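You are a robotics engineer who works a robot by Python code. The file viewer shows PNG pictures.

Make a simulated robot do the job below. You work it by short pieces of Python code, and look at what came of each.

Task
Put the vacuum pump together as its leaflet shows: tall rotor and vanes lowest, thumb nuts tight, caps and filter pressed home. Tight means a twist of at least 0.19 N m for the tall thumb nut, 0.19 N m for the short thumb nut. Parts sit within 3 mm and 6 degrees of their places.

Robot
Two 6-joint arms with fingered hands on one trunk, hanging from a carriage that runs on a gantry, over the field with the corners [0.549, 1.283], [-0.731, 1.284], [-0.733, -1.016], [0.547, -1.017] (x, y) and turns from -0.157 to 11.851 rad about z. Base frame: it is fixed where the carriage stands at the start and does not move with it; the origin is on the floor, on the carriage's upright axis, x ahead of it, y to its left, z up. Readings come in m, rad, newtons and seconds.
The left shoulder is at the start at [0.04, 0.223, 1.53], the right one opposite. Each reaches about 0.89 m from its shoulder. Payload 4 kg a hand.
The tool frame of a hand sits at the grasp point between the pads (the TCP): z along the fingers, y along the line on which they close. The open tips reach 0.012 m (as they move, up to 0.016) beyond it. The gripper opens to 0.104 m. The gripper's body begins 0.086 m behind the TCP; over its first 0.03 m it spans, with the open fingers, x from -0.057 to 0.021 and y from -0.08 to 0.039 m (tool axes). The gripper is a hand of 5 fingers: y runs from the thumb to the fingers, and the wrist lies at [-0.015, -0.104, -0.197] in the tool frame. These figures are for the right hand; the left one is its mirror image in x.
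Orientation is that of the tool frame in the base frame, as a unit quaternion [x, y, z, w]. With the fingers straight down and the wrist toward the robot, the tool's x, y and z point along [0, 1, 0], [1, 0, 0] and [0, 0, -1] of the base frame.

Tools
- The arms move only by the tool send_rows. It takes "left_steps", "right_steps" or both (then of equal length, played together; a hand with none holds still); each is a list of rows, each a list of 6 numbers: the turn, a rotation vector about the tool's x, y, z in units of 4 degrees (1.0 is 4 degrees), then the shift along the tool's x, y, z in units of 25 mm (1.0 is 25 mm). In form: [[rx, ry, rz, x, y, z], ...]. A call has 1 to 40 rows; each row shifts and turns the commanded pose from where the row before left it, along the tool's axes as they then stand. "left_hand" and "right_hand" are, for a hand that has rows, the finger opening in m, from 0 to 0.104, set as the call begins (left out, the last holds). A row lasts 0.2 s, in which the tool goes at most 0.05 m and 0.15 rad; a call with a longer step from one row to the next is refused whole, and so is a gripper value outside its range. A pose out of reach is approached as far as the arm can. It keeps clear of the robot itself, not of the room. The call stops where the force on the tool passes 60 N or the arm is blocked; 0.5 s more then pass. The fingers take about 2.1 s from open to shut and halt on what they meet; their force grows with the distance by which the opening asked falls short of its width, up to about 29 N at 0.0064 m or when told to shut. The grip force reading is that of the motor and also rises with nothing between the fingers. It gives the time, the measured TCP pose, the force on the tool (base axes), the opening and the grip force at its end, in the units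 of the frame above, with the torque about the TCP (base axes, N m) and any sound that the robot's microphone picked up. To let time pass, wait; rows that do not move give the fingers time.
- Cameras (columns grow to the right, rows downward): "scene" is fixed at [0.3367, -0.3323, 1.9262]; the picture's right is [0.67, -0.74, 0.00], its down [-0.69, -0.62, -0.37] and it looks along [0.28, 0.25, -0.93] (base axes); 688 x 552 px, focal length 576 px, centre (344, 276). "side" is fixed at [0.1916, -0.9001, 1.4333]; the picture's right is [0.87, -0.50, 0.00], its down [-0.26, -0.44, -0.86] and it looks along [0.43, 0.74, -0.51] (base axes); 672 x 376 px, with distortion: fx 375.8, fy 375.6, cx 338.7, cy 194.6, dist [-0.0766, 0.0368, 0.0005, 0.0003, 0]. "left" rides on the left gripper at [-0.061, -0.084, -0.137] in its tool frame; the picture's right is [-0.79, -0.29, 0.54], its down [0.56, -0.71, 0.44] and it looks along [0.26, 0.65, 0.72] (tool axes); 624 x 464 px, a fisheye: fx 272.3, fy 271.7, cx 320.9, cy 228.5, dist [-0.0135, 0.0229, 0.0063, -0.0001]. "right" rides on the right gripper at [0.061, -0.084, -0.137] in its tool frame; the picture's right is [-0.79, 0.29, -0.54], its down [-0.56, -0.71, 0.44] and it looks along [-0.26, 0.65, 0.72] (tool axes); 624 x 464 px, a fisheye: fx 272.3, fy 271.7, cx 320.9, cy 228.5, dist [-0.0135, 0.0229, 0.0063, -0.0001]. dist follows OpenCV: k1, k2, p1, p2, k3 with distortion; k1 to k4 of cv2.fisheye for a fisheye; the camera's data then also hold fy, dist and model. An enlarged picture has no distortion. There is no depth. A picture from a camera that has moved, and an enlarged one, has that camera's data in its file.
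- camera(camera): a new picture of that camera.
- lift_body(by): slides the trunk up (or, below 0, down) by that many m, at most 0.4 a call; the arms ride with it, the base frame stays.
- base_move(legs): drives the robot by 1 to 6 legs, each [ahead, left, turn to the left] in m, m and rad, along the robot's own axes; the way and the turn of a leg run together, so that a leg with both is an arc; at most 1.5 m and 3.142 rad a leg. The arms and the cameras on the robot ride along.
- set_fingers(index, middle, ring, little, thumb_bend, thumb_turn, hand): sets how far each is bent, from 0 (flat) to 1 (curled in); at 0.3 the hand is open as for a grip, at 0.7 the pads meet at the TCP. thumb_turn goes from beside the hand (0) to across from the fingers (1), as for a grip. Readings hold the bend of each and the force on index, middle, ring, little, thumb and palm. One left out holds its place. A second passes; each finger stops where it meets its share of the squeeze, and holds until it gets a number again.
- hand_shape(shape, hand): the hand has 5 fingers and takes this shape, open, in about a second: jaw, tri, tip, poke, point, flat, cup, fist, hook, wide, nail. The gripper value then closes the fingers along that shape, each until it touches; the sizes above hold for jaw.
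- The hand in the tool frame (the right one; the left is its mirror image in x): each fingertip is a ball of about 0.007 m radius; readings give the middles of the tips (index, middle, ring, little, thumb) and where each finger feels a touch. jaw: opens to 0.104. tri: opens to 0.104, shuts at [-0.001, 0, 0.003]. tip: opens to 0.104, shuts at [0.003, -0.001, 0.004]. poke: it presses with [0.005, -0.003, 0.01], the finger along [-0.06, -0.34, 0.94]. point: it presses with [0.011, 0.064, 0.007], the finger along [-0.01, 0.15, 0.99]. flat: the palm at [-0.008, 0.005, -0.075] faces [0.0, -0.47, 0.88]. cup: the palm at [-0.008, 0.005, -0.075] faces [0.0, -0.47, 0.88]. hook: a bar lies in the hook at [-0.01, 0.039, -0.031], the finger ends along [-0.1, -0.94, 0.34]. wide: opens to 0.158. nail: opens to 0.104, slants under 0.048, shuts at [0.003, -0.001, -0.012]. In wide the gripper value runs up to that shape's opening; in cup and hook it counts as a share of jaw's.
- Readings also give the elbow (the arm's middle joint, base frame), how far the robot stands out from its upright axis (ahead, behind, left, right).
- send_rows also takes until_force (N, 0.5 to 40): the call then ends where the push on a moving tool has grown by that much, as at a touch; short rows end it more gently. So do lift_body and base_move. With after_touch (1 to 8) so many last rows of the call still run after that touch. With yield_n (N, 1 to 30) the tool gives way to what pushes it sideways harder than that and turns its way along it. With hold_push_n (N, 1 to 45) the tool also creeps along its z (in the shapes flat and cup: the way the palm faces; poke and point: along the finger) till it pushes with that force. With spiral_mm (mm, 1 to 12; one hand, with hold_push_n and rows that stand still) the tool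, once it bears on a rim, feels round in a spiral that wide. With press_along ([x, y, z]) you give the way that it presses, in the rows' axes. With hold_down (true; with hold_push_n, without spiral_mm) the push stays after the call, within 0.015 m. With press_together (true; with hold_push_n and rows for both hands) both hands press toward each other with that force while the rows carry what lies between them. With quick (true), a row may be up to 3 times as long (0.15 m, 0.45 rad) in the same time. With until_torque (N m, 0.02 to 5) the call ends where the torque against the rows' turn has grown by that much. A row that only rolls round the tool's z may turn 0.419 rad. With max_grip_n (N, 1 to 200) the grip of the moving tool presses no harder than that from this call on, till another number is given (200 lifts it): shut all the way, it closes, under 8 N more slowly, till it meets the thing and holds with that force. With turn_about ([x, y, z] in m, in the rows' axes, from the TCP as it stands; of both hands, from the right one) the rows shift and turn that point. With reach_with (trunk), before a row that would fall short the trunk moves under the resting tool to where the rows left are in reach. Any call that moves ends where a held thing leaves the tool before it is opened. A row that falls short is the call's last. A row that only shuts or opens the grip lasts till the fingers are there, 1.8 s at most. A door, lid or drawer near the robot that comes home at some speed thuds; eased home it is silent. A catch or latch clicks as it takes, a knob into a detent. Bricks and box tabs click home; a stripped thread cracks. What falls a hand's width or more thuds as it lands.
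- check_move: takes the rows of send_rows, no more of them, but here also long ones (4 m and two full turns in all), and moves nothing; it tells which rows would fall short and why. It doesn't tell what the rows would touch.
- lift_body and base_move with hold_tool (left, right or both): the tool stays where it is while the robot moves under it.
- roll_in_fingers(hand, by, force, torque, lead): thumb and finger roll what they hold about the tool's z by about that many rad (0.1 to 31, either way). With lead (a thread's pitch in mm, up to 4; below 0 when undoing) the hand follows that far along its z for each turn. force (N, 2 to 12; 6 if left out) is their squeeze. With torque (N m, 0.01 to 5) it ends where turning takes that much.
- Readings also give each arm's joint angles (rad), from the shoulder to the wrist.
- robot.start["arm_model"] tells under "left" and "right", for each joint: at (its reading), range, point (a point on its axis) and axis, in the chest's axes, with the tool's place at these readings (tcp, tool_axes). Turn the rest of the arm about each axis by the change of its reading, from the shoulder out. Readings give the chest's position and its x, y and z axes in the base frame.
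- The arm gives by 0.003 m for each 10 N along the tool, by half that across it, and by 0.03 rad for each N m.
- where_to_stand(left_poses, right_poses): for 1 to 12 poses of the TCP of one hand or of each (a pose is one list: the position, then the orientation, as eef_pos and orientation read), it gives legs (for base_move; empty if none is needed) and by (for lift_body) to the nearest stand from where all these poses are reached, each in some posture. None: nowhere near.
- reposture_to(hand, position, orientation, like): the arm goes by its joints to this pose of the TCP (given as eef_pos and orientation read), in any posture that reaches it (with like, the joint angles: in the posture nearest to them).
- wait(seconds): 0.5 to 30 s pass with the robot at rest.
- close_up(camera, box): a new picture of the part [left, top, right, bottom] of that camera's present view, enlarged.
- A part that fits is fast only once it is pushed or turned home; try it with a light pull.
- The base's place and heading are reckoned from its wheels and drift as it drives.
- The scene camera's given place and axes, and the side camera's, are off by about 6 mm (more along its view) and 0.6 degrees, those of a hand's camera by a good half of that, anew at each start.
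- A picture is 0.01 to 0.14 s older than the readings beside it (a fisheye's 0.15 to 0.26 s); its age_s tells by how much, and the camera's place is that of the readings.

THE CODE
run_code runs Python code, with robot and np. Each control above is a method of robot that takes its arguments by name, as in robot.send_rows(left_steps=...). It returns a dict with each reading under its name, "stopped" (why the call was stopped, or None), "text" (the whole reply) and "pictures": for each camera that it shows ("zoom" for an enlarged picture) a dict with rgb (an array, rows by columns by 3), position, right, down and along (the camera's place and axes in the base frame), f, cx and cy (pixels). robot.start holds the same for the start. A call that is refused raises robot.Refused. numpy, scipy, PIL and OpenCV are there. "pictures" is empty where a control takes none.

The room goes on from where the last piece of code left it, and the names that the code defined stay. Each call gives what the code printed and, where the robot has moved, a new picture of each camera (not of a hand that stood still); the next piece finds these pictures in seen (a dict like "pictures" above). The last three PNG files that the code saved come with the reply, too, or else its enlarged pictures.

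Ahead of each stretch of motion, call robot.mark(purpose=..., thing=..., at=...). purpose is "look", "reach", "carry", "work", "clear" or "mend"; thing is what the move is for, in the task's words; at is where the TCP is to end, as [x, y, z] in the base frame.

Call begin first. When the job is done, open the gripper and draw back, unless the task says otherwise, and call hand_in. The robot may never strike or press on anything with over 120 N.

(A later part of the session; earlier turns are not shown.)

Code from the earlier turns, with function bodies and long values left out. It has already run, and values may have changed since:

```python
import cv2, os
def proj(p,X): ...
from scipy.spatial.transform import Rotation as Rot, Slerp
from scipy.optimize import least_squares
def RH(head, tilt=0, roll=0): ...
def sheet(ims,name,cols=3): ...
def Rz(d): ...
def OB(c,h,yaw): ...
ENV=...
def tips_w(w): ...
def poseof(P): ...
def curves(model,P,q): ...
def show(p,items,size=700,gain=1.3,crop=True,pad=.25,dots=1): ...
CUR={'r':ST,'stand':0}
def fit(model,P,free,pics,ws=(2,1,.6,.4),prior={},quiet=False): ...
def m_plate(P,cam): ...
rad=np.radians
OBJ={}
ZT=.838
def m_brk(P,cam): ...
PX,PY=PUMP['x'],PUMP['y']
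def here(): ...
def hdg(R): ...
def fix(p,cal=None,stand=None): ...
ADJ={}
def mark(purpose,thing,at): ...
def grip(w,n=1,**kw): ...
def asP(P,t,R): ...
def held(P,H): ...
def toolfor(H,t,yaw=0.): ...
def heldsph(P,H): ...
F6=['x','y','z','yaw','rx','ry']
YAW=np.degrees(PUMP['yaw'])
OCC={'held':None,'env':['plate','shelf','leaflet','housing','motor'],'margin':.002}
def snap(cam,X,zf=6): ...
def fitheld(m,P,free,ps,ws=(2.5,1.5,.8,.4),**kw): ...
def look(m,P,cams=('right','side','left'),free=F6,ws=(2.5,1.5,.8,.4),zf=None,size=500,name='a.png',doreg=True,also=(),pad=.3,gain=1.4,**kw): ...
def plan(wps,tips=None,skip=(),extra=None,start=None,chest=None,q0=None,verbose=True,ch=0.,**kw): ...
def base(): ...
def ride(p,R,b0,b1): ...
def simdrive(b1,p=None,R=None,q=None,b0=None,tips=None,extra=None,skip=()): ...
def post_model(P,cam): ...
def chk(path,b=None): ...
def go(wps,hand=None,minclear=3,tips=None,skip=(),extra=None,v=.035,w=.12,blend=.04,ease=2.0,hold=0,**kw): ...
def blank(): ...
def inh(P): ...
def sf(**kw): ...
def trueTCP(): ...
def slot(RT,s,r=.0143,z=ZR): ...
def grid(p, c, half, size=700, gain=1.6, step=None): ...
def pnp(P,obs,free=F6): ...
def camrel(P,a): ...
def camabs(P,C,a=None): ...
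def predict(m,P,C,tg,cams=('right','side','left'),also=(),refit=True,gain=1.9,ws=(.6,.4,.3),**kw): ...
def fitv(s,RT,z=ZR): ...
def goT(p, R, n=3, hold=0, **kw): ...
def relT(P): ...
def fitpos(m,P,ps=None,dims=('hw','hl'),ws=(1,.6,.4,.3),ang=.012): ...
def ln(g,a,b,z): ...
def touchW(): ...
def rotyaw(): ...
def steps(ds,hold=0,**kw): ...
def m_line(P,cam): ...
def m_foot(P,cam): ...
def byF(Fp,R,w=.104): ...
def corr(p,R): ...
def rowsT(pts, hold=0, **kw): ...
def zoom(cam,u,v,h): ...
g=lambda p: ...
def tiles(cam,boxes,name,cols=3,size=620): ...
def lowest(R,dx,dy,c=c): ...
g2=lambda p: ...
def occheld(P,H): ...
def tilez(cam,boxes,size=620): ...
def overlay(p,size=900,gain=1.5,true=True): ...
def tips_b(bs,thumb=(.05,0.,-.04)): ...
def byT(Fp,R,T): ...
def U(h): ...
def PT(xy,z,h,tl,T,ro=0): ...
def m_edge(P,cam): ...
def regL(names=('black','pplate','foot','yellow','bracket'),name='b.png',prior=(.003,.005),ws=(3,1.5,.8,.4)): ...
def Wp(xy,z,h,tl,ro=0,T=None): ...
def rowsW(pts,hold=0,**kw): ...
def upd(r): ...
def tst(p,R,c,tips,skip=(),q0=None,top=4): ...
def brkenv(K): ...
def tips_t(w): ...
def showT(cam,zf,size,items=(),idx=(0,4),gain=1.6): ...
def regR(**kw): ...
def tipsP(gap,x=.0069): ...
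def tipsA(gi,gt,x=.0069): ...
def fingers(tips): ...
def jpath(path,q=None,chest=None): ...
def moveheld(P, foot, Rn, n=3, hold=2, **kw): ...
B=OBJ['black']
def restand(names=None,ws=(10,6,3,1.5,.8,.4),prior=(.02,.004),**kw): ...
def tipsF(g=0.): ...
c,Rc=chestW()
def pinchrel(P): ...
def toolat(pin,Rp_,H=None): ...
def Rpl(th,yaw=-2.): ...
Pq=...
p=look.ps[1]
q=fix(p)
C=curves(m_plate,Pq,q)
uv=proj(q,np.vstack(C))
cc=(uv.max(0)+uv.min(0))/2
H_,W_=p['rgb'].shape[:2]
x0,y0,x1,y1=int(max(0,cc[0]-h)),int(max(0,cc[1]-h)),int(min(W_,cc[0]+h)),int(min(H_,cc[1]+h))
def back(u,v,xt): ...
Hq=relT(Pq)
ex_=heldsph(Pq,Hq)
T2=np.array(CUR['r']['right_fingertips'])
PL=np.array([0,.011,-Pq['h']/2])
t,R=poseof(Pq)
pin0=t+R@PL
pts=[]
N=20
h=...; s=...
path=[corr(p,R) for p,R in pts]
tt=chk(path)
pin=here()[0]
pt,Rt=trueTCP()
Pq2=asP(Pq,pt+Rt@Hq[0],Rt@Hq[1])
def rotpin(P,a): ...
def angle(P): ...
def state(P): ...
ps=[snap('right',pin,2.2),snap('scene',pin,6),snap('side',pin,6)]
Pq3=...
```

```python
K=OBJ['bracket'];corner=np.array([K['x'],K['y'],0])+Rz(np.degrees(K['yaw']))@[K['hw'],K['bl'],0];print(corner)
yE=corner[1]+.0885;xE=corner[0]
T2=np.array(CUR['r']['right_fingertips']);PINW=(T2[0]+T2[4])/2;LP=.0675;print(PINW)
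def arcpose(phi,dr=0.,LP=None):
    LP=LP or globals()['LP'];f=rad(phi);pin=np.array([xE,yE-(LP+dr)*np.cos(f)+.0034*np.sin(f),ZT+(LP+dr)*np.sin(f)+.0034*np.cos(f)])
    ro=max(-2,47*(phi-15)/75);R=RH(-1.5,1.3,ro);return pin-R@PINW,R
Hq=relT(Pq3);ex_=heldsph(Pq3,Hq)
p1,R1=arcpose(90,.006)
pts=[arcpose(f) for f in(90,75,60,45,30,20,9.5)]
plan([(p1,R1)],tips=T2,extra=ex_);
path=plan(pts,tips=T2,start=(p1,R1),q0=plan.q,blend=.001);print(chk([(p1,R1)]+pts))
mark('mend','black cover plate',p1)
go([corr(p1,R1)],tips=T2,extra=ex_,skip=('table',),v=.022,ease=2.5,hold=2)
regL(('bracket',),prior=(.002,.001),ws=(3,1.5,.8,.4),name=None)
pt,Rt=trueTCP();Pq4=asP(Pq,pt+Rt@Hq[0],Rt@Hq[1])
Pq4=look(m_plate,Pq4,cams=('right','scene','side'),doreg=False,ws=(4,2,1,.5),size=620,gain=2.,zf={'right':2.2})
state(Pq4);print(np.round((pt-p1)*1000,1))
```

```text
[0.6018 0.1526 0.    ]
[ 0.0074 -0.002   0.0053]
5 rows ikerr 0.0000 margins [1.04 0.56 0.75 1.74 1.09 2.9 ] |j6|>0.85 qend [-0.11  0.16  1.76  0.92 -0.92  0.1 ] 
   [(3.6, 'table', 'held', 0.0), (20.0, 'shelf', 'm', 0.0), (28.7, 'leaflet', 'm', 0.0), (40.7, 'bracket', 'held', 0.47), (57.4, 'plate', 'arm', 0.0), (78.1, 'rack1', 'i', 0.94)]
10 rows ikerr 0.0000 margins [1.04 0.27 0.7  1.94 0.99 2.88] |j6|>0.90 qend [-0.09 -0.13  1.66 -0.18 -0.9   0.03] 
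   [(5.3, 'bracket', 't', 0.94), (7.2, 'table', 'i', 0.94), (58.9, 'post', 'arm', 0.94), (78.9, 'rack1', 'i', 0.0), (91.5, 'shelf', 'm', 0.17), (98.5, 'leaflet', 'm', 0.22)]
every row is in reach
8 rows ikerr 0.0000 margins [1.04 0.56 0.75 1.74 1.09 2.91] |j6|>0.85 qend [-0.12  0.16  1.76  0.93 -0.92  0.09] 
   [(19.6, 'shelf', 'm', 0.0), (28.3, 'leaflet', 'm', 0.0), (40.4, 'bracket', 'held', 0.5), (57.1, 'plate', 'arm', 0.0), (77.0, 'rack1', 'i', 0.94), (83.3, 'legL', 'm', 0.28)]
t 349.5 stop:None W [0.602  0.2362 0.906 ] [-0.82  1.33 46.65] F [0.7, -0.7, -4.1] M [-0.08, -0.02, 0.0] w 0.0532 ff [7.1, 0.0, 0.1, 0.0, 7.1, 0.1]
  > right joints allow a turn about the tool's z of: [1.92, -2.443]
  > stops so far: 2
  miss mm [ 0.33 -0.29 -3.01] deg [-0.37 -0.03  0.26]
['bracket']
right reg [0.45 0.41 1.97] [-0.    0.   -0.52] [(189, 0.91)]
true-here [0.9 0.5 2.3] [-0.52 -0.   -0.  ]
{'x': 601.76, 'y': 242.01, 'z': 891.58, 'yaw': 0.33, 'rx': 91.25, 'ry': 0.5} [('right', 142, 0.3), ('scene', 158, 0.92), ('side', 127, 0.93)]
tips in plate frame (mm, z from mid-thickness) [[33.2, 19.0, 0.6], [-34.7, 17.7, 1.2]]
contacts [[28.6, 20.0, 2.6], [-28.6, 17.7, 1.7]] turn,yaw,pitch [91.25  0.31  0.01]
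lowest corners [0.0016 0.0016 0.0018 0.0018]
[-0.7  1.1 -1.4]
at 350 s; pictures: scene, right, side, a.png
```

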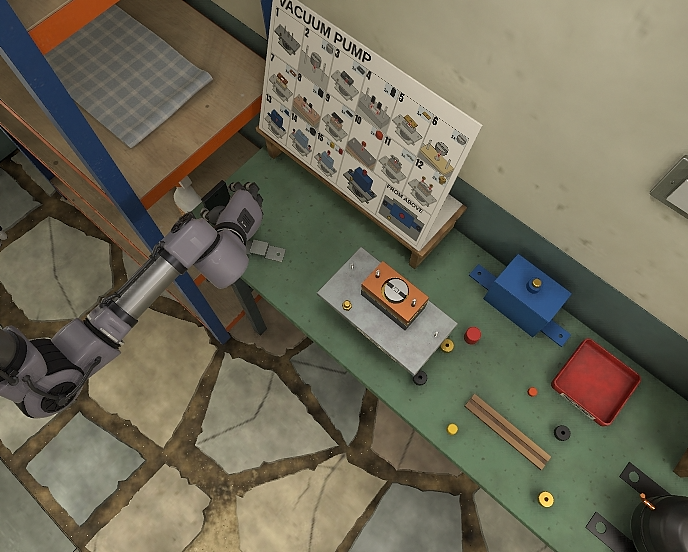

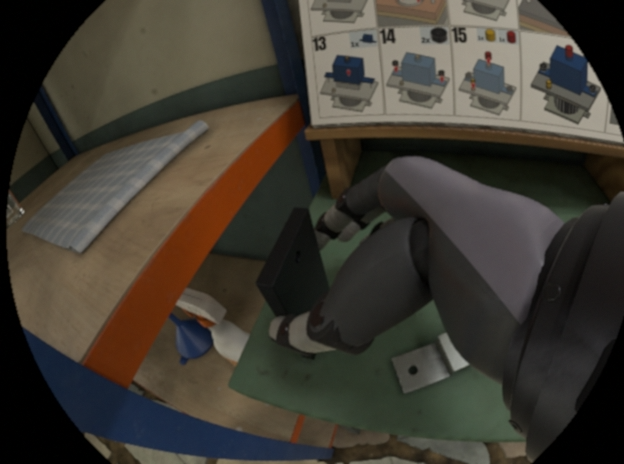

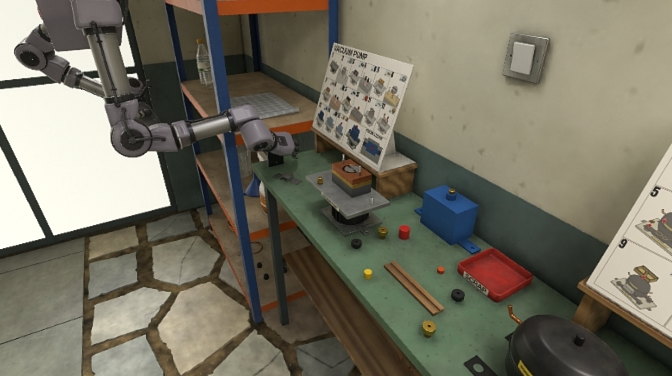

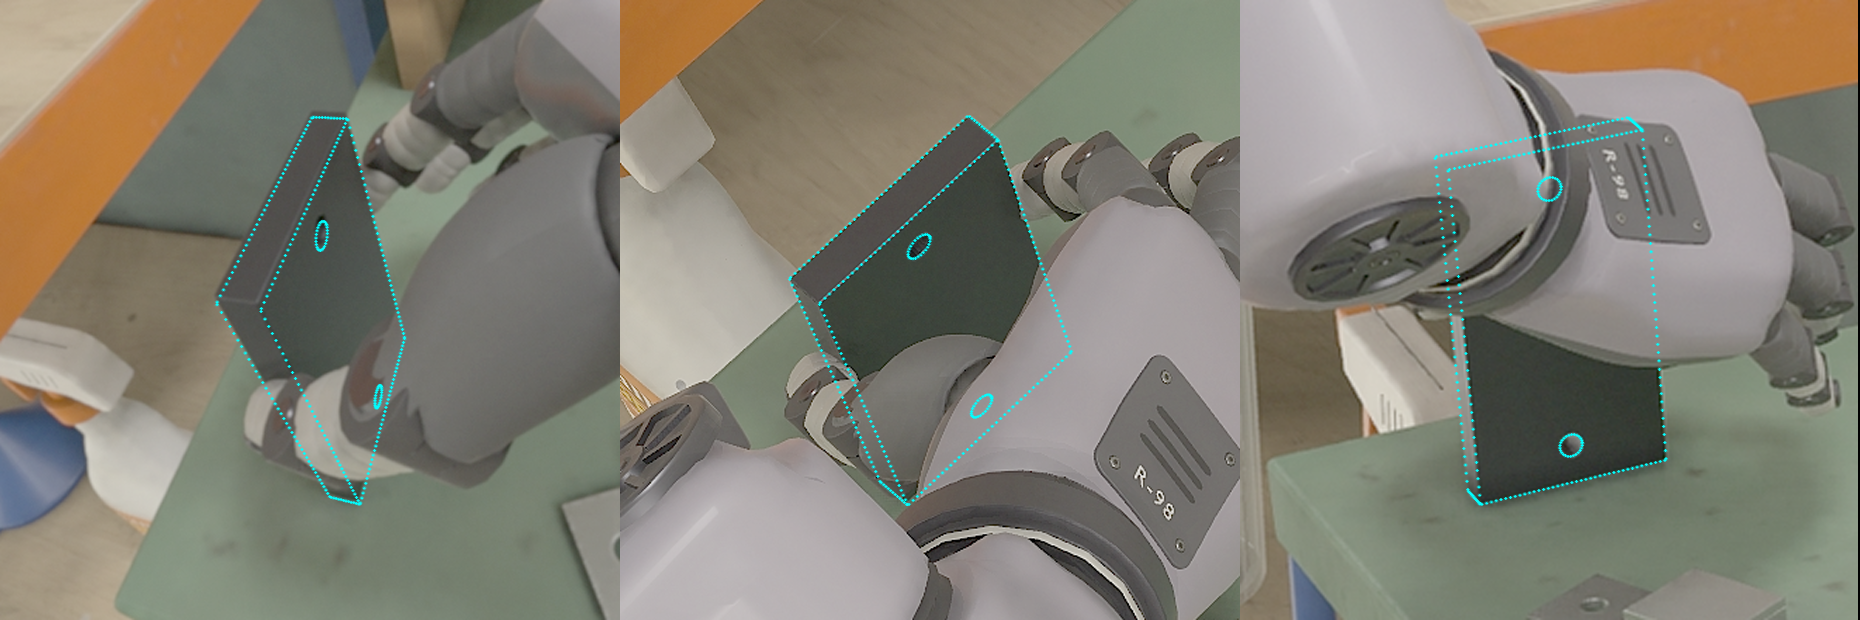

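```python
def handfit(P,zf=2.2,ws=(4,2,1,.5),**kw):
    c=poseof(P)[0];p=snap('right',c,zf);P2=fitheld(m_plate,P,F6,[p],ws,**kw);handfit.im=show(p,[(m_plate,P2)],700,gain=2.2,dots=.6,pad=.2);return P2
Ph=handfit(dict(Pq4,z=Pq4['z']+.003));state(Ph);sheet([handfit.im],'a.png')
```

```text
{'x': 603.63, 'y': 243.28, 'z': 892.22, 'yaw': 0.41, 'rx': 91.99, 'ry': -0.78} [('right', 175, 0.89)]
tips in plate frame (mm, z from mid-thickness) [[31.6, 17.9, 1.2], [-36.3, 17.6, 2.8]]
contacts [[27.0, 18.9, 3.3], [-30.2, 17.5, 3.1]] turn,yaw,pitch [92.01 -0.52  0.9 ]
lowest corners [0.0018 0.0021 0.0027 0.003 ]
at 350 s; pictures: a.png
```

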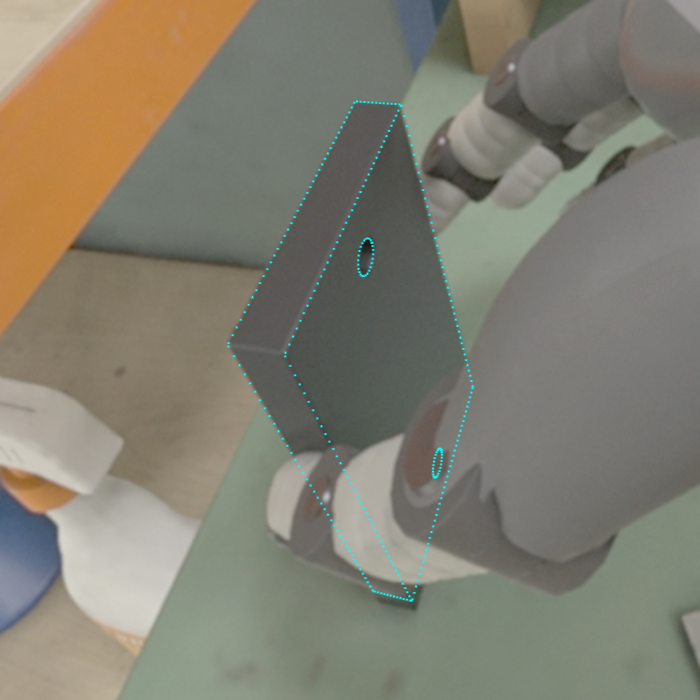

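```python
p0,R0n=here();pinR=p0+R0n@PINW;LP=.0695
pts=[]
for phi in(88,84,78,70,61,52,43,34,26,19,14,11,9.5):
    f=rad(phi);dr=-.001 if phi>60 else 0
    d=np.array([0,-(LP+dr)*np.cos(f)+.0026*np.sin(f)-.0009,(LP+dr)*np.sin(f)+.0034*np.cos(f)-.0712])
    ro=max(-2,46.6*(phi-15)/75);R=RH(-.9,1.3,ro);pts.append((pinR+d-R@PINW,R))
print(pts[-1][0],chk(pts))
mark('mend','black cover plate',pts[-1][0])
off=np.zeros(3)
rowsW(pts,hold=2)
print(CUR['r']['right_fingertips'])
X=np.array([.602,.19,.85])
Pl=dict(B,x=.602,y=.1915,z=ZT+.0098+.0085,yaw=0,rx=rad(-9.3),ry=0,parts='tvb')
OCC['held']=None
ps=[snap('scene',X,6),snap('side',X,6),snap('right',X,2.2)]
sheet([show(p,[(m_plate,Pl),(m_brk,K)],620,gain=2,dots=.5,pad=.1) for p in ps],'a.png')
```

```text
[0.6019 0.1689 0.8569] every row is in reach
t 352.6 stop:None W [0.6046 0.169  0.8621] [-0.76  1.31 -1.61] F [-0.8, 0.6, 3.2] M [0.04, 0.04, 0.03] w 0.0532 ff [6.3, 0.0, 0.1, 0.0, 7.7, 0.0]
  > right joints allow a turn about the tool's z of: [0.175, -3.142]
  > stops so far: 2
  tips [[0.6368, 0.1766, 0.8563], [0.6582, 0.1582, 0.86]] [array([0.633 , 0.1765, 0.8578]), None, None, None, array([0.574 , 0.1782, 0.8577])]
[[0.0082, 0.0319, 0.0063], [-0.01, 0.0536, 0.0036], [-0.031, 0.0541, -0.0001], [-0.0543, 0.051, -0.0173], [0.0089, -0.0362, 0.0036]]
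at 353 s; pictures: scene, right, side, a.png
```

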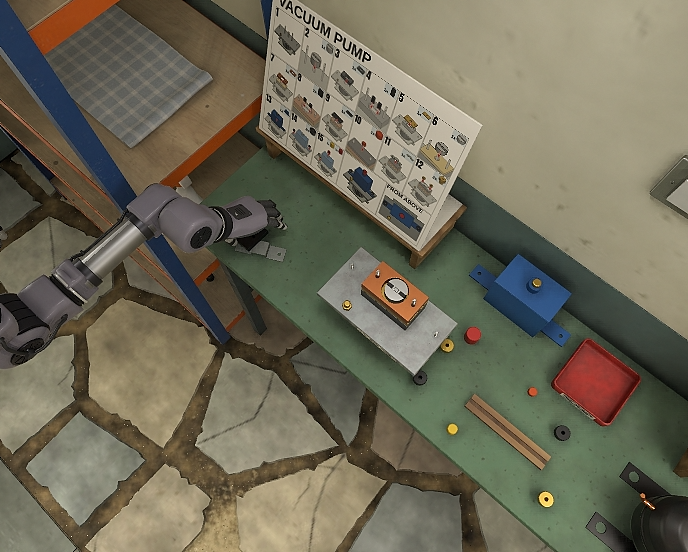

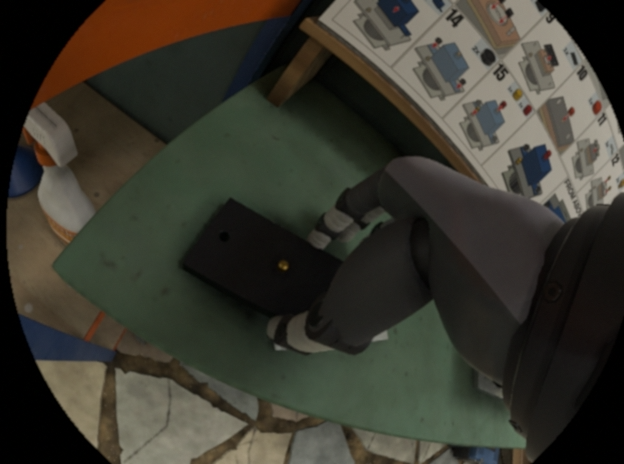

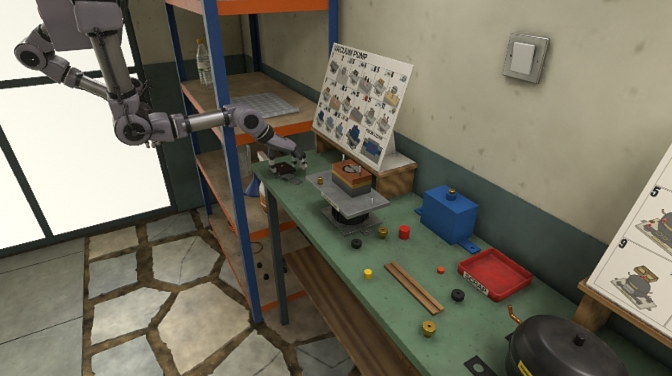

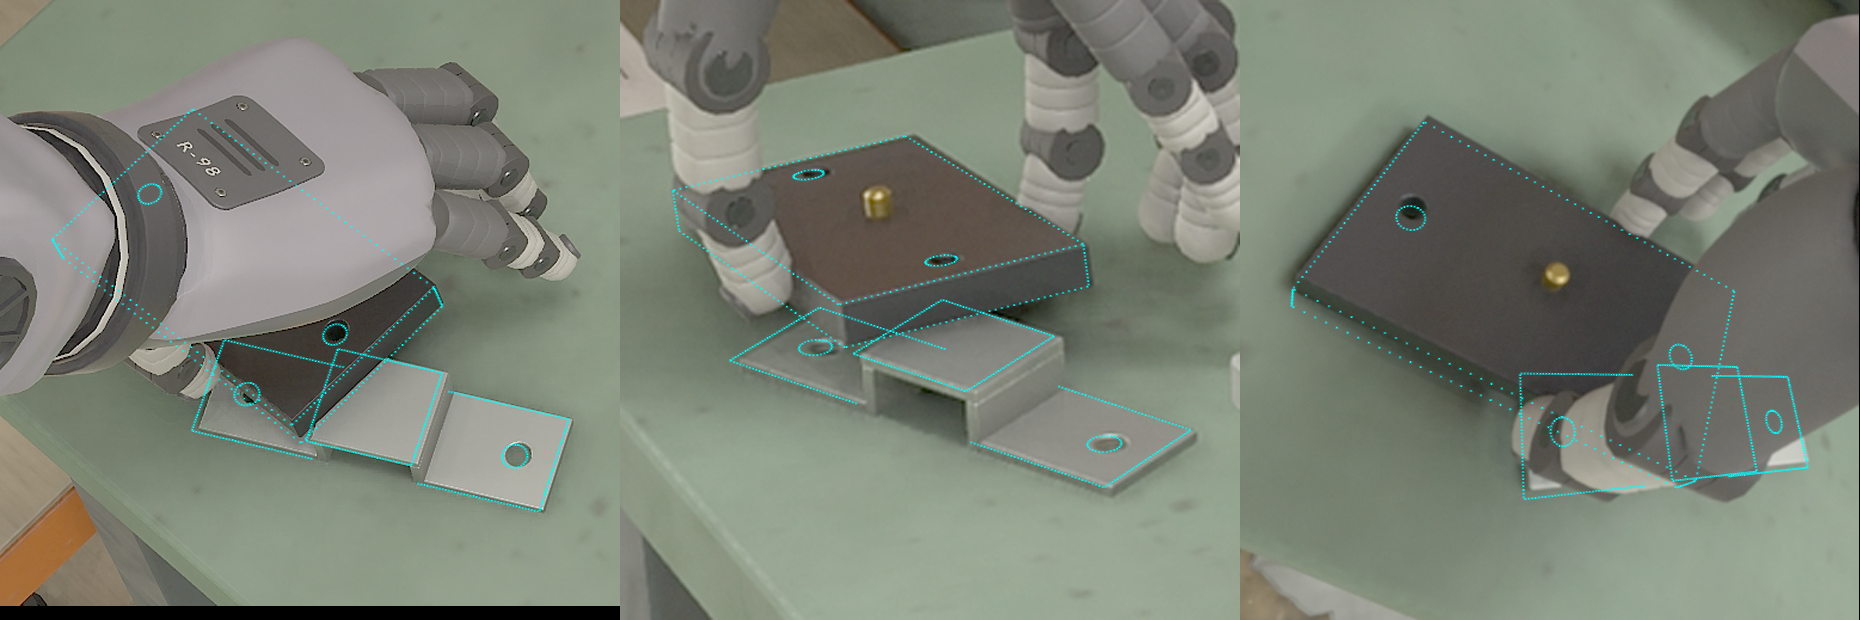

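```python
OCC['held']=None
Pl=fitheld(m_plate,Pl,F6,ps[:2],ws=(2.5,1.5,.8,.4))
ENV['blk']=OB([Pl['x'],Pl['y'],ZT+.012],[.029,.052,.012],np.degrees(Pl['yaw']));OCC['env'].append('blk')
K2=fit(m_brk,K,['x','y','yaw'],ps[:2],ws=(2.5,1.5,.8,.4));OCC['env'].remove('blk');ENV.pop('blk')
sheet([show(p,[(m_plate,Pl),(m_brk,K2)],800,gain=2,dots=.5,pad=.1) for p in ps[:2]],'a.png')
K=OBJ['bracket']=K2;ENV['bracket']=brkenv(K);OBJ['black']=Pl
regL(('black','bracket'),prior=(.003,.002),ws=(3,1.5,.8,.4),name=None)
pinchrel(Pl)
t,R=poseof(Pl)
Rg=R@RH(0.5,0,4.6);pg=t+R@[-.001,.004,-Pl['h']+.0035+.0035];print(pg,hdg(Rg))
Tg=np.array([[0.009,0.034,0.0049],[-0.0084,0.0353,0.0042],[-0.0287,0.0352,-0.0006],[-0.0489,0.0282,-0.0126],[0.0003,-0.0313,0.0031]])
print('tips in plate frame',np.round(((Tg@Rg.T+pg-t)@R+[0,0,Pl['h']])*1000,1),'above table',np.round((Tg@Rg.T+pg)[:,2]-ZT,4))
print(tst(pg,Rg,c,tips_w(.075),q0=np.array(CUR['r']['right_joint angles'])))
```

```text
{'x': 603.99, 'y': 192.82, 'z': 855.35, 'yaw': -0.68, 'rx': -9.12, 'ry': -0.05} [('scene', 146, 0.84), ('side', 235, 0.89)]
{'x': 596.94, 'y': 130.72, 'yaw': 26.61} [('scene', 319, 0.69), ('side', 336, 0.76)]
['black', 'bracket']
right reg [-0.82  0.41  0.27] [ 0.01  0.01 -0.01] [(147, 0.93), (10, 0.6)]
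true-here [ 0.3  1.4 -1.1] [-0.01 -0.01  0.01]
tips in plate frame (mm, z from mid-thickness) [[33.3, -14.3, 2.3], [-34.8, -13.6, 3.8]]
[0.603  0.1963 0.8519] [-0.171   0.0808 -4.5247]
tips in plate frame [[ 32.9  13.7   2.8]
 [ 34.4  -3.7   2.1]
 [ 34.4 -24.3   5.3]
 [ 27.6 -45.5  15.6]
 [-32.3   4.3   3.9]] above table [0.0084 0.0104 0.0168 0.0304 0.0108]
(np.float64(0.0), array([-0.08, -0.22,  1.61, -0.3 , -0.89,  0.  ]), [(3.0, 'table', 'i'), (18.6, 'bracket', 't'), (24.4, 'post', 'arm'), (58.3, 'rack1', 'cam')])
at 353 s; pictures: a.png
```

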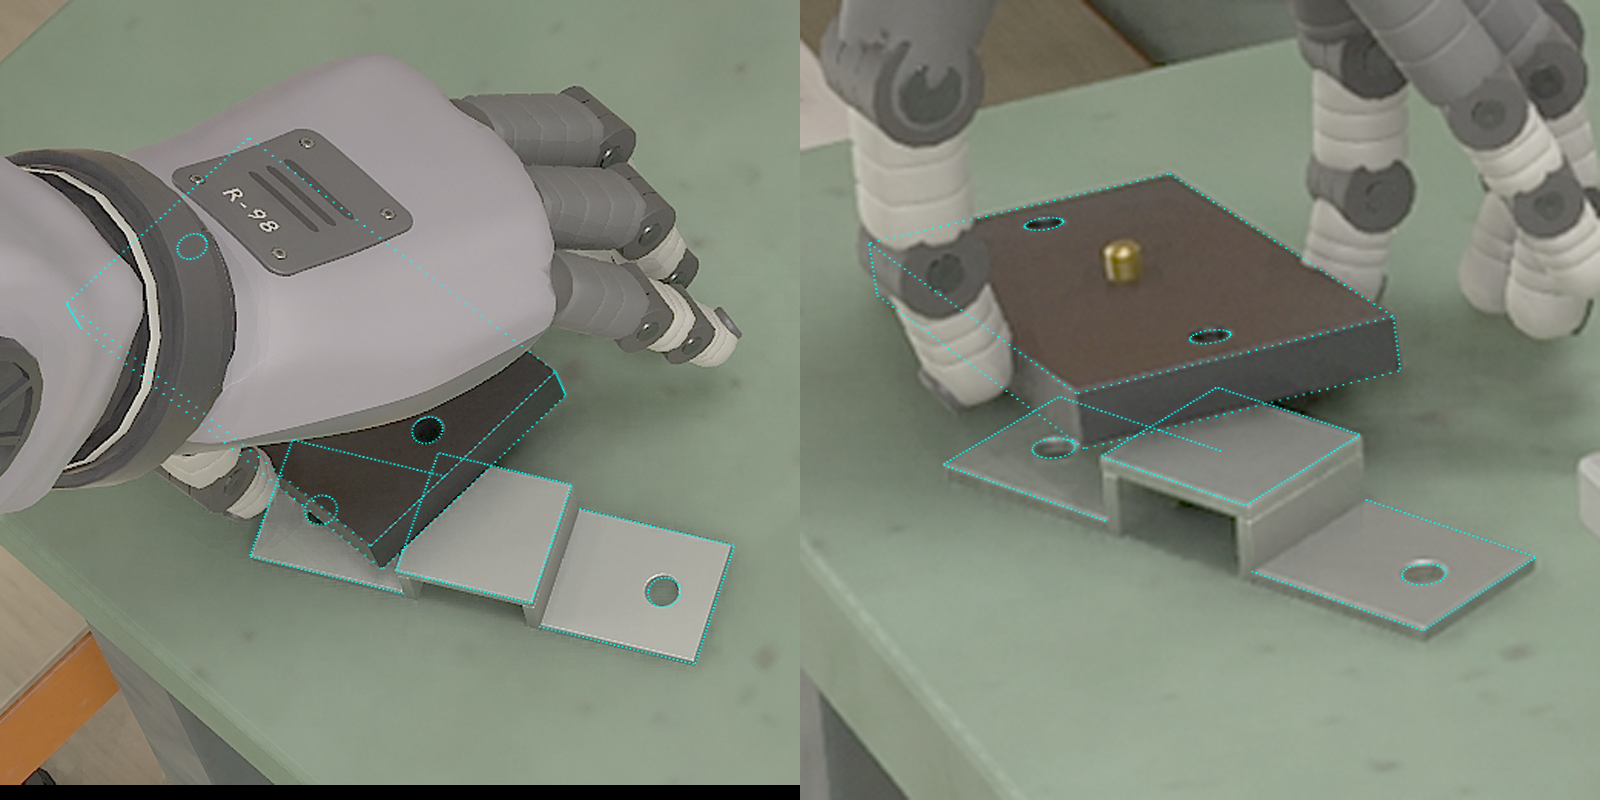

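```python
Rg=R@RH(0.5,.8,5.8);pg=t+R@[-.001,.002,-Pl['h']+.0075]
print('tips in plate frame',np.round(((Tg@Rg.T+pg-t)@R+[0,0,Pl['h']])*1000,1).tolist(),'above table',np.round((Tg@Rg.T+pg)[:,2]-ZT,4))
pts=[corr(pg+[0,0,.006],Rg)];print(chk(pts),chk([corr(pg,Rg)]))
mark('mend','black cover plate',pg)
steps([[0,0,1.5],[0,0,3]],right_hand=.082)
p0,R0n=here();p1,R1=corr(pg+[0,0,.002],Rg);p1=p1;print(CUR['r']['right_fingertips'])
```

```text
tips in plate frame [[33.0, 11.7, 4.0], [34.4, -5.6, 3.0], [34.5, -26.3, 5.7], [27.5, -47.7, 15.5], [-32.3, 2.3, 4.0]] above table [0.0098 0.0116 0.0175 0.0306 0.0111]
every row is in reach every row is in reach
t 353.5 stop:None W [0.6043 0.1694 0.862 ] [-0.76  1.31 -1.61] F [0.8, 0.0, -1.0] M [-0.03, 0.05, 0.0] w 0.0779 ff [0.0, 0.0, 0.1, 0.1, 0.0, 0.0]
  > right joints allow a turn about the tool's z of: [0.175, -3.142]
  > stops so far: 2
  tip [0.6393 0.178  0.8559] None
Traceback (most recent call last):
  File "code249", line 6, in <module>
    p0,R0n=here();p1,R1=corr(pg+[0,0,.002],Rg);p1=p1;print(CUR['r']['right_fingertips'])
                        ~~~~^^^^^^^^^^^^^^^^^^
  File "code109", line 3, in corr
    pt,Rt=trueTCP();p0,R0_=here();return p0+(np.array(p)-pt),R@Rt.T@R0_
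          ~~~~~~~^^
  File "code56", line 11, in trueTCP
    a=ADJ['right'];raw=rawcam('right');raw.pop('adj');q0=fix0(raw);D=a['pose'][1]@orth(frame(q0)).T;p,R=here();return a['pose'][0]+D@(p-q0['position']),D@R
                                       ~~~~~~~^^^^^^^
KeyError: 'adj'
at 353 s; pictures: scene, right, side
```

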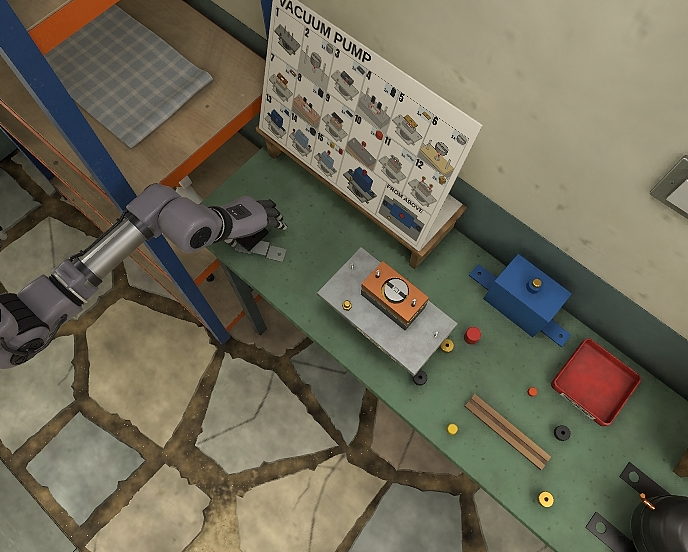

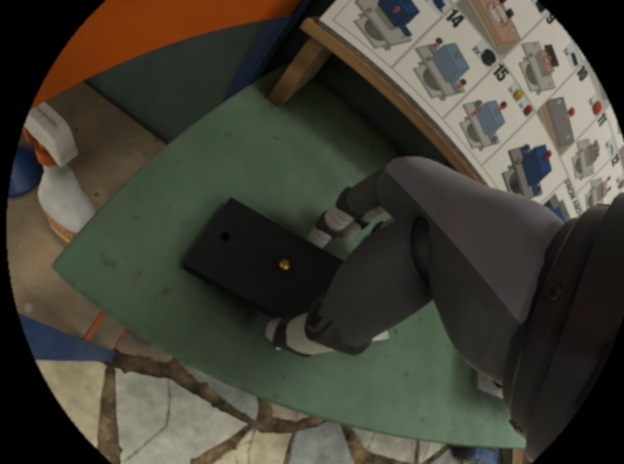

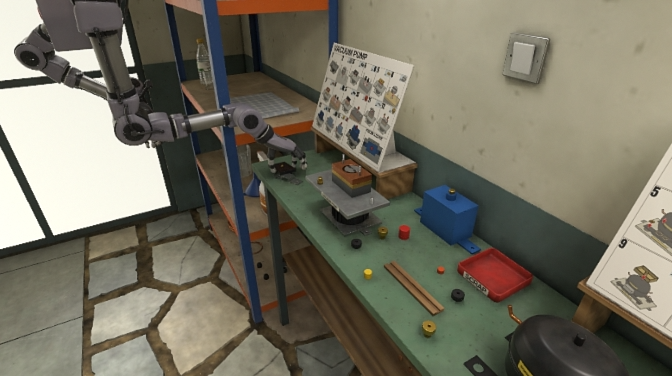

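```python
regL(('black',),prior=(.003,.001),ws=(3,1.5,.8,.4),name=None);print(CUR['r']['right_fingertips'])
goT(pg+[0,0,.0015],Rg,n=3,hold=2,until_force=4)
regL(('black',),prior=(.003,.001),ws=(3,1.5,.8,.4),name=None)
pt,Rt=trueTCP();print(np.round((pt-pg)*1000,1),hdg(Rt),hdg(Rg))
print('closed tips in plate frame',np.round(((Tg@Rt.T+pt-t)@R+[0,0,Pl['h']])*1000,1).tolist())
sheet([showT('side',6,800,[(m_plate,Pl)],idx=(0,1,2,4)),showT('right',2.2,800,[(m_plate,Pl)],idx=(0,1,4),gain=2)],'a.png')
```

```text
['black']
right reg [-0.9   0.59  0.31] [ 0.   -0.   -0.14] [(157, 0.9)]
true-here [-0.1  1.4 -1.3] [-0.14  0.    0.  ]
[[0.0093, 0.0347, 0.0066], [-0.0102, 0.0562, 0.0043], [-0.0308, 0.0561, 0.0001], [-0.0543, 0.051, -0.0173], [0.0085, -0.039, 0.0038]]
t 355.3 stop:None W [0.6024 0.1921 0.8569] [-0.27  0.98 -3.07] F [-0.1, 0.0, -0.5] M [0.01, 0.03, 0.03] w 0.0805 ff [0.0, 0.0, 0.0, 0.0, 0.0, 0.0]
  > right joints allow a turn about the tool's z of: [0.0, -3.142]
  > stops so far: 2
['black']
right reg [1.23 0.05 1.19] [-0.   -0.   -0.35] [(129, 0.97)]
true-here [-0.  -2.  -1.7] [-0.35  0.   -0.  ]
[-0.7 -4.3  2.5] [-0.6151  0.9864 -3.0773] [-0.0441  0.8707 -3.3258]
closed tips in plate frame [[32.4, 6.7, 5.9], [33.7, -10.7, 4.7], [33.6, -31.3, 7.4], [26.4, -52.7, 17.1], [-32.9, -2.0, 5.8]]
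at 355 s; pictures: scene, right, side, a.png
```

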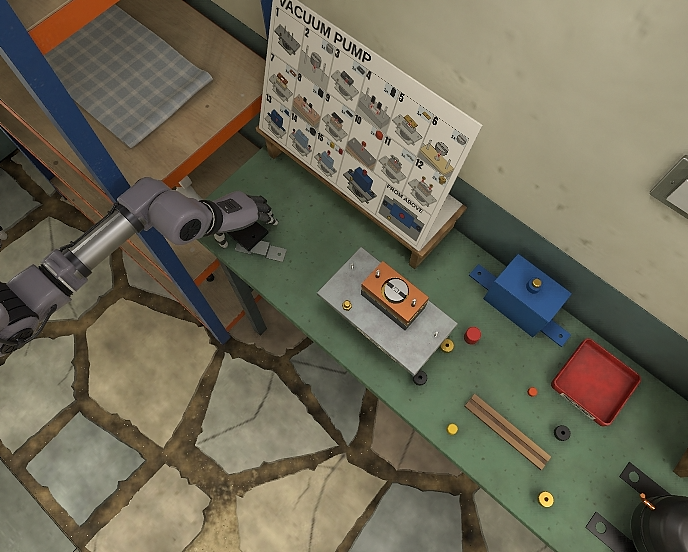

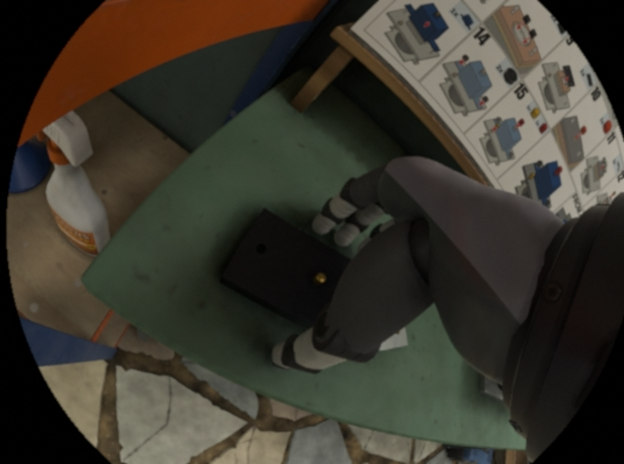

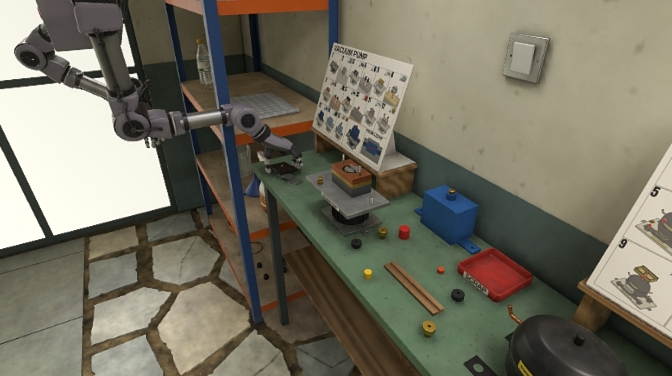

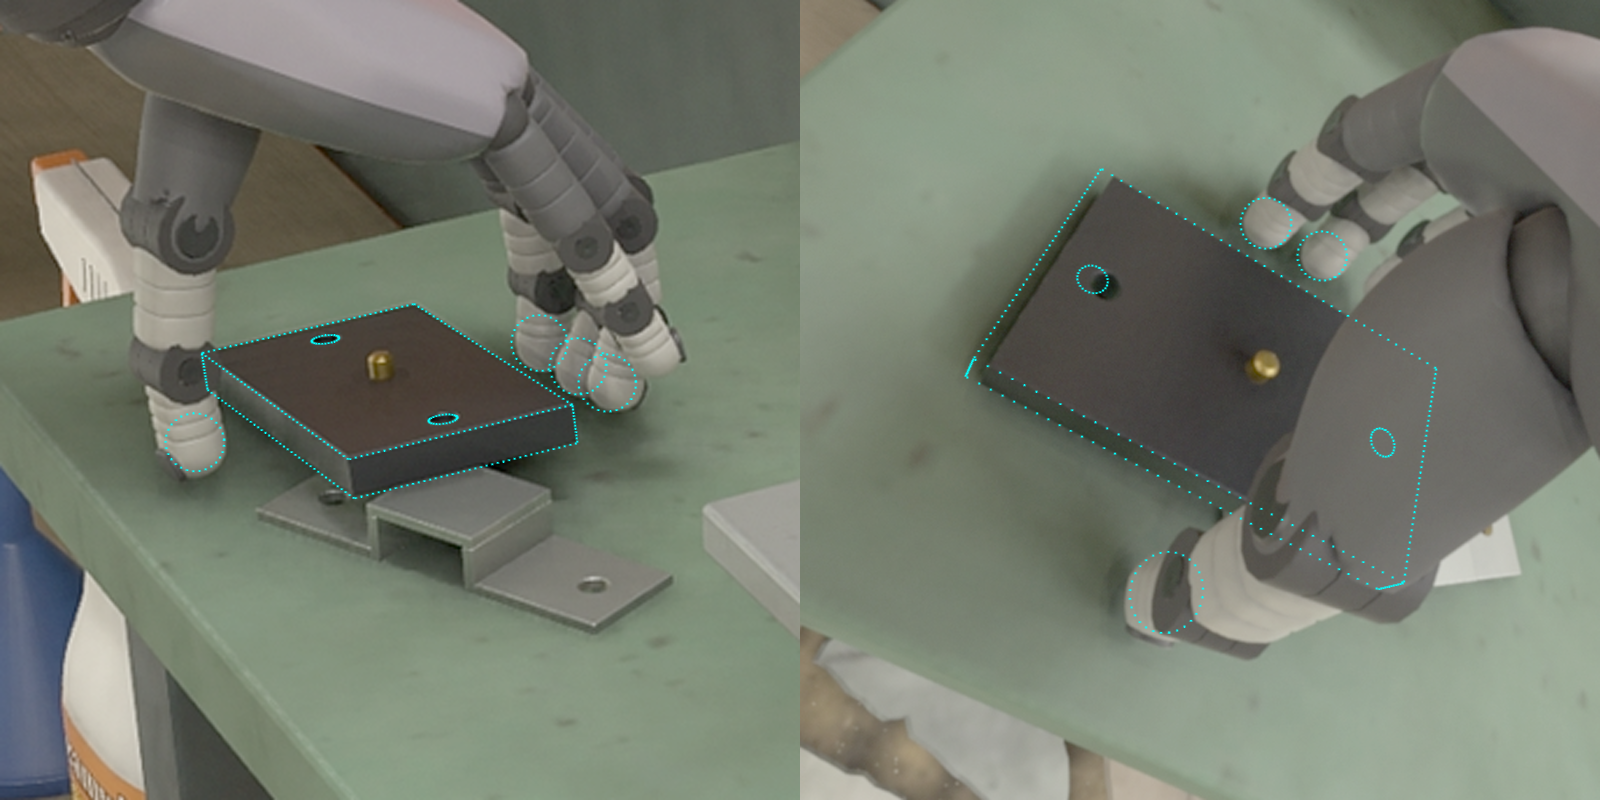

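```python
steps([[.5,.5,-1.3],[.7,.8,-2.5]],hold=1,until_force=4)
grip(.034,3)
Pb=fitheld(m_plate,Pl,F6,[snap('scene',X,6),snap('side',X,6)],ws=(2.5,1.5,.8,.4));OBJ['black']=Pb
ADJ.pop('right',None)
regL(('black',),prior=(.003,.001),ws=(1.5,.8,.4),name='b.png')
pt,Rt=trueTCP();t,R=poseof(Pb)
print('tips in plate frame',np.round(((np.array(CUR['r']['right_fingertips'])@Rt.T+pt-t)@R+[0,0,Pb['h']])*1000,1).tolist())
print([np.round(((np.array(a)@Rt.T+pt-t)@R+[0,0,Pb['h']])*1000,1).tolist() for a in CUR['r']['right_touch'] if a is not None])
sheet([showT('side',6,800,[(m_plate,Pb)],idx=(0,1,2,4)),showT('right',2.2,800,[(m_plate,Pb)],idx=(0,1,4),gain=2)],'a.png')
```

```text
t 356.2 stop:None W [0.6008 0.1907 0.8536] [-0.27  0.98 -3.07] F [-1.0, 0.1, -0.4] M [0.01, 0.0, -0.02] w 0.0801 ff [0.0, 0.0, 0.0, 0.1, 0.1, 0.0]
  > right joints allow a turn about the tool's z of: [0.0, -3.142]
  > stops so far: 2
  tip [0.6471 0.1998 0.8498] None
t 357.9 stop:None W [0.6006 0.1909 0.8538] [-0.35  0.83 -3.08] F [-1.4, 0.5, 0.6] M [-0.03, 0.06, 0.03] w 0.0457 ff [15.8, 7.2, 3.7, 1.5, 29.3, 0.1]
  > right joints allow a turn about the tool's z of: [0.0, -3.142]
  > stops so far: 2
  tips [[0.0076, 0.0322, 0.0043], [-0.0105, 0.0325, 0.0039], [-0.0297, 0.0317, -0.0006], [-0.0488, 0.029, -0.0116], [0.0003, -0.0342, 0.0028]] grip 29.0 bend [0.51, 0.51, 0.51, 0.54, 0.57, 1.0]
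{'x': 601.3, 'y': 192.81, 'z': 855.39, 'yaw': -2.14, 'rx': -8.8, 'ry': 0.74} [('scene', 134, 0.87), ('side', 215, 0.9)]
['black']
right reg [ 1.54 -0.19 -1.34] [-0.    0.   -0.29] [(99, 0.78)]
true-here [ 1.5  0.6 -0.1] [-0.29 -0.   -0.  ]
tips in plate frame [[32.9, 7.6, 5.2], [33.6, -10.4, 3.8], [33.2, -30.0, 6.4], [30.7, -50.1, 15.3], [-33.3, -1.3, 4.3]]
[[28.7, 9.5, 5.0], [28.8, -9.2, 4.1], [29.0, -29.4, 6.1], [29.4, -50.8, 12.1], [-29.9, -1.9, 4.5]]
at 358 s; pictures: scene, right, side, b.png, a.png
```

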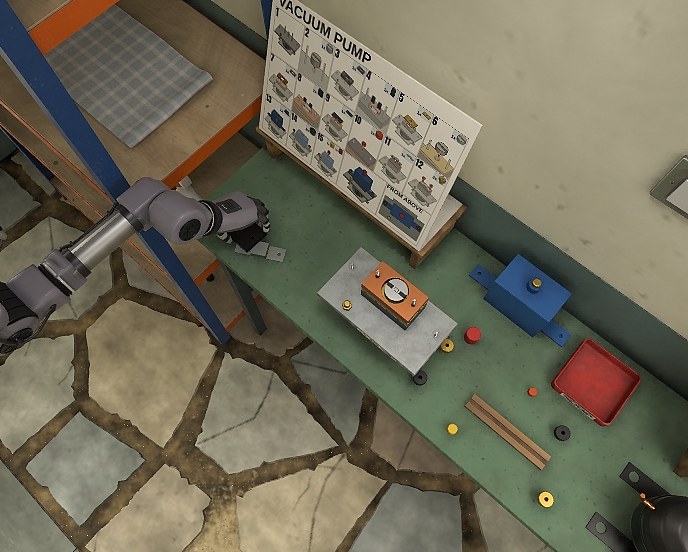

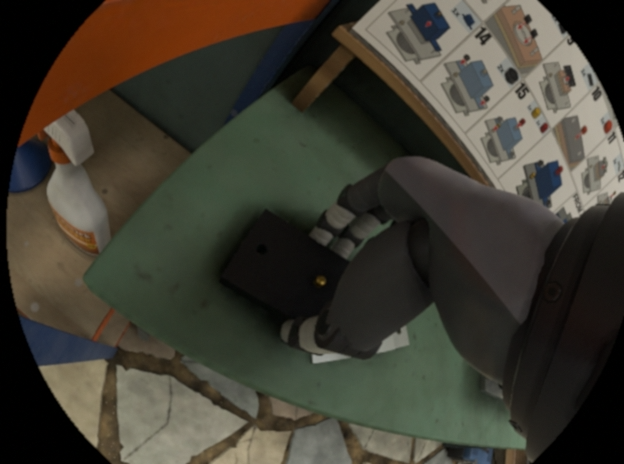

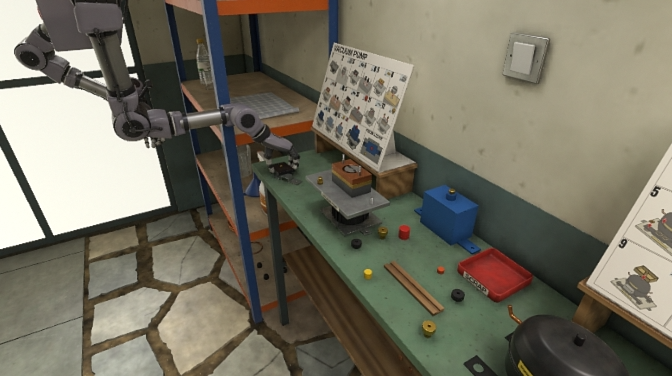

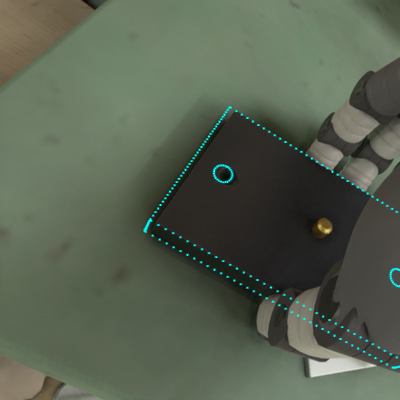

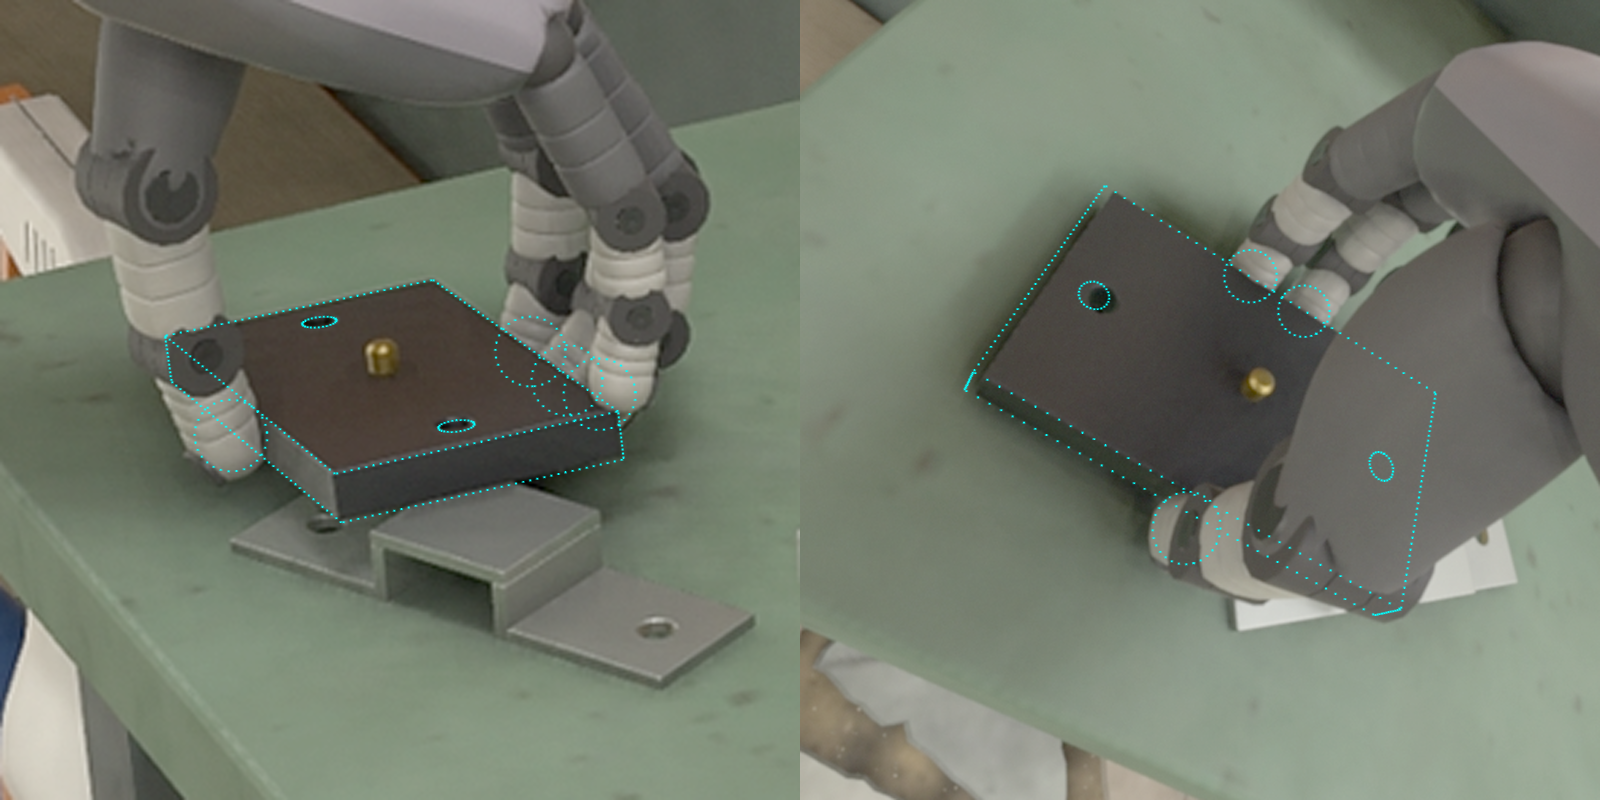

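```python
Hb=relT(Pb);Hb=(Hb[0]+[-.002,0,0],Hb[1]);ex_=heldsph(Pb,Hb);T2=np.array(CUR['r']['right_fingertips'])
pp,Rp=toolfor(Hb,[PX,PY,1.0165+.013+.0098],YAW);b1=np.array([.225,.15,0.]);pd,Rd=ride(pp,Rp,b1,base());print(pd,hdg(Rd))
p0,R0n=here()
def hpic(): return robot.close_up(camera='right',box=[200,180,400,380])['pictures']['zoom']['rgb']
im0=hpic()
mark('carry','black cover plate',pd)
go([(p0+[0,-.004,.03],RH(0,1,0)),(pd,Rd)],tips=T2,extra=ex_,skip=('table','bracket'),hold=1)
im1=hpic()
sheet([(255*(i/255.)**(1/2.)).astype(np.uint8) for i in(im0,im1)],'a.png')
print(CUR['r']['right_fingertips'],CUR['r']['right_touch'])
simdrive(b1,extra=ex_)
```

```text
[0.5809 0.0914 1.0376] [1.4568 1.455  5.731 ]
9 rows ikerr 0.0000 margins [1.04 0.21 0.28 2.5  0.61 2.74] |j6|>0.92 qend [-0.11  0.38  2.24  0.36 -1.4   0.26] 
   [(38.2, 'post', 'arm', 0.0), (74.4, 'rack1', 'cam', 0.0), (101.6, 'rack0', 'held', 0.0), (101.8, 'shelf', 'm', 0.11), (108.0, 'leaflet', 'm', 0.14), (123.1, 'plate', 'held', 0.82)]
t 360.3 stop:None W [0.5814 0.0941 1.0386] [1.51 1.36 5.17] F [-0.1, 0.2, -4.7] M [0.0, -0.01, 0.02] w 0.045 ff [15.8, 7.9, 3.7, 0.9, 27.7, 0.1]
  > right joints allow a turn about the tool's z of: [1.745, -1.745]
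  > stops so far: 2
  miss mm [0.48 2.64 1.  ] deg [-0.56  0.08  0.04]
[[0.0076, 0.0322, 0.0043], [-0.0103, 0.0323, 0.0038], [-0.0288, 0.0327, 0.0003], [-0.0487, 0.0264, -0.0119], [0.0003, -0.0342, 0.0028]] [[0.0086, 0.0285, 0.0043], [-0.0096, 0.0285, 0.0039], [-0.0289, 0.0276, 0.0007], [-0.0487, 0.0271, -0.0065], [0.0009, -0.0303, 0.0025]]
drive [ 0.079 -0.252 -0.005] [(13.1, 'studL', 'held', 1.0), (13.9, 'studR', 'held', 1.0), (37.7, 'stack', 'm', 0.79), (71.1, 'inlet', 't', 0.79), (72.7, 'sL', 'm', 0.58)]
at 360 s; pictures: scene, right, side, a.png
```

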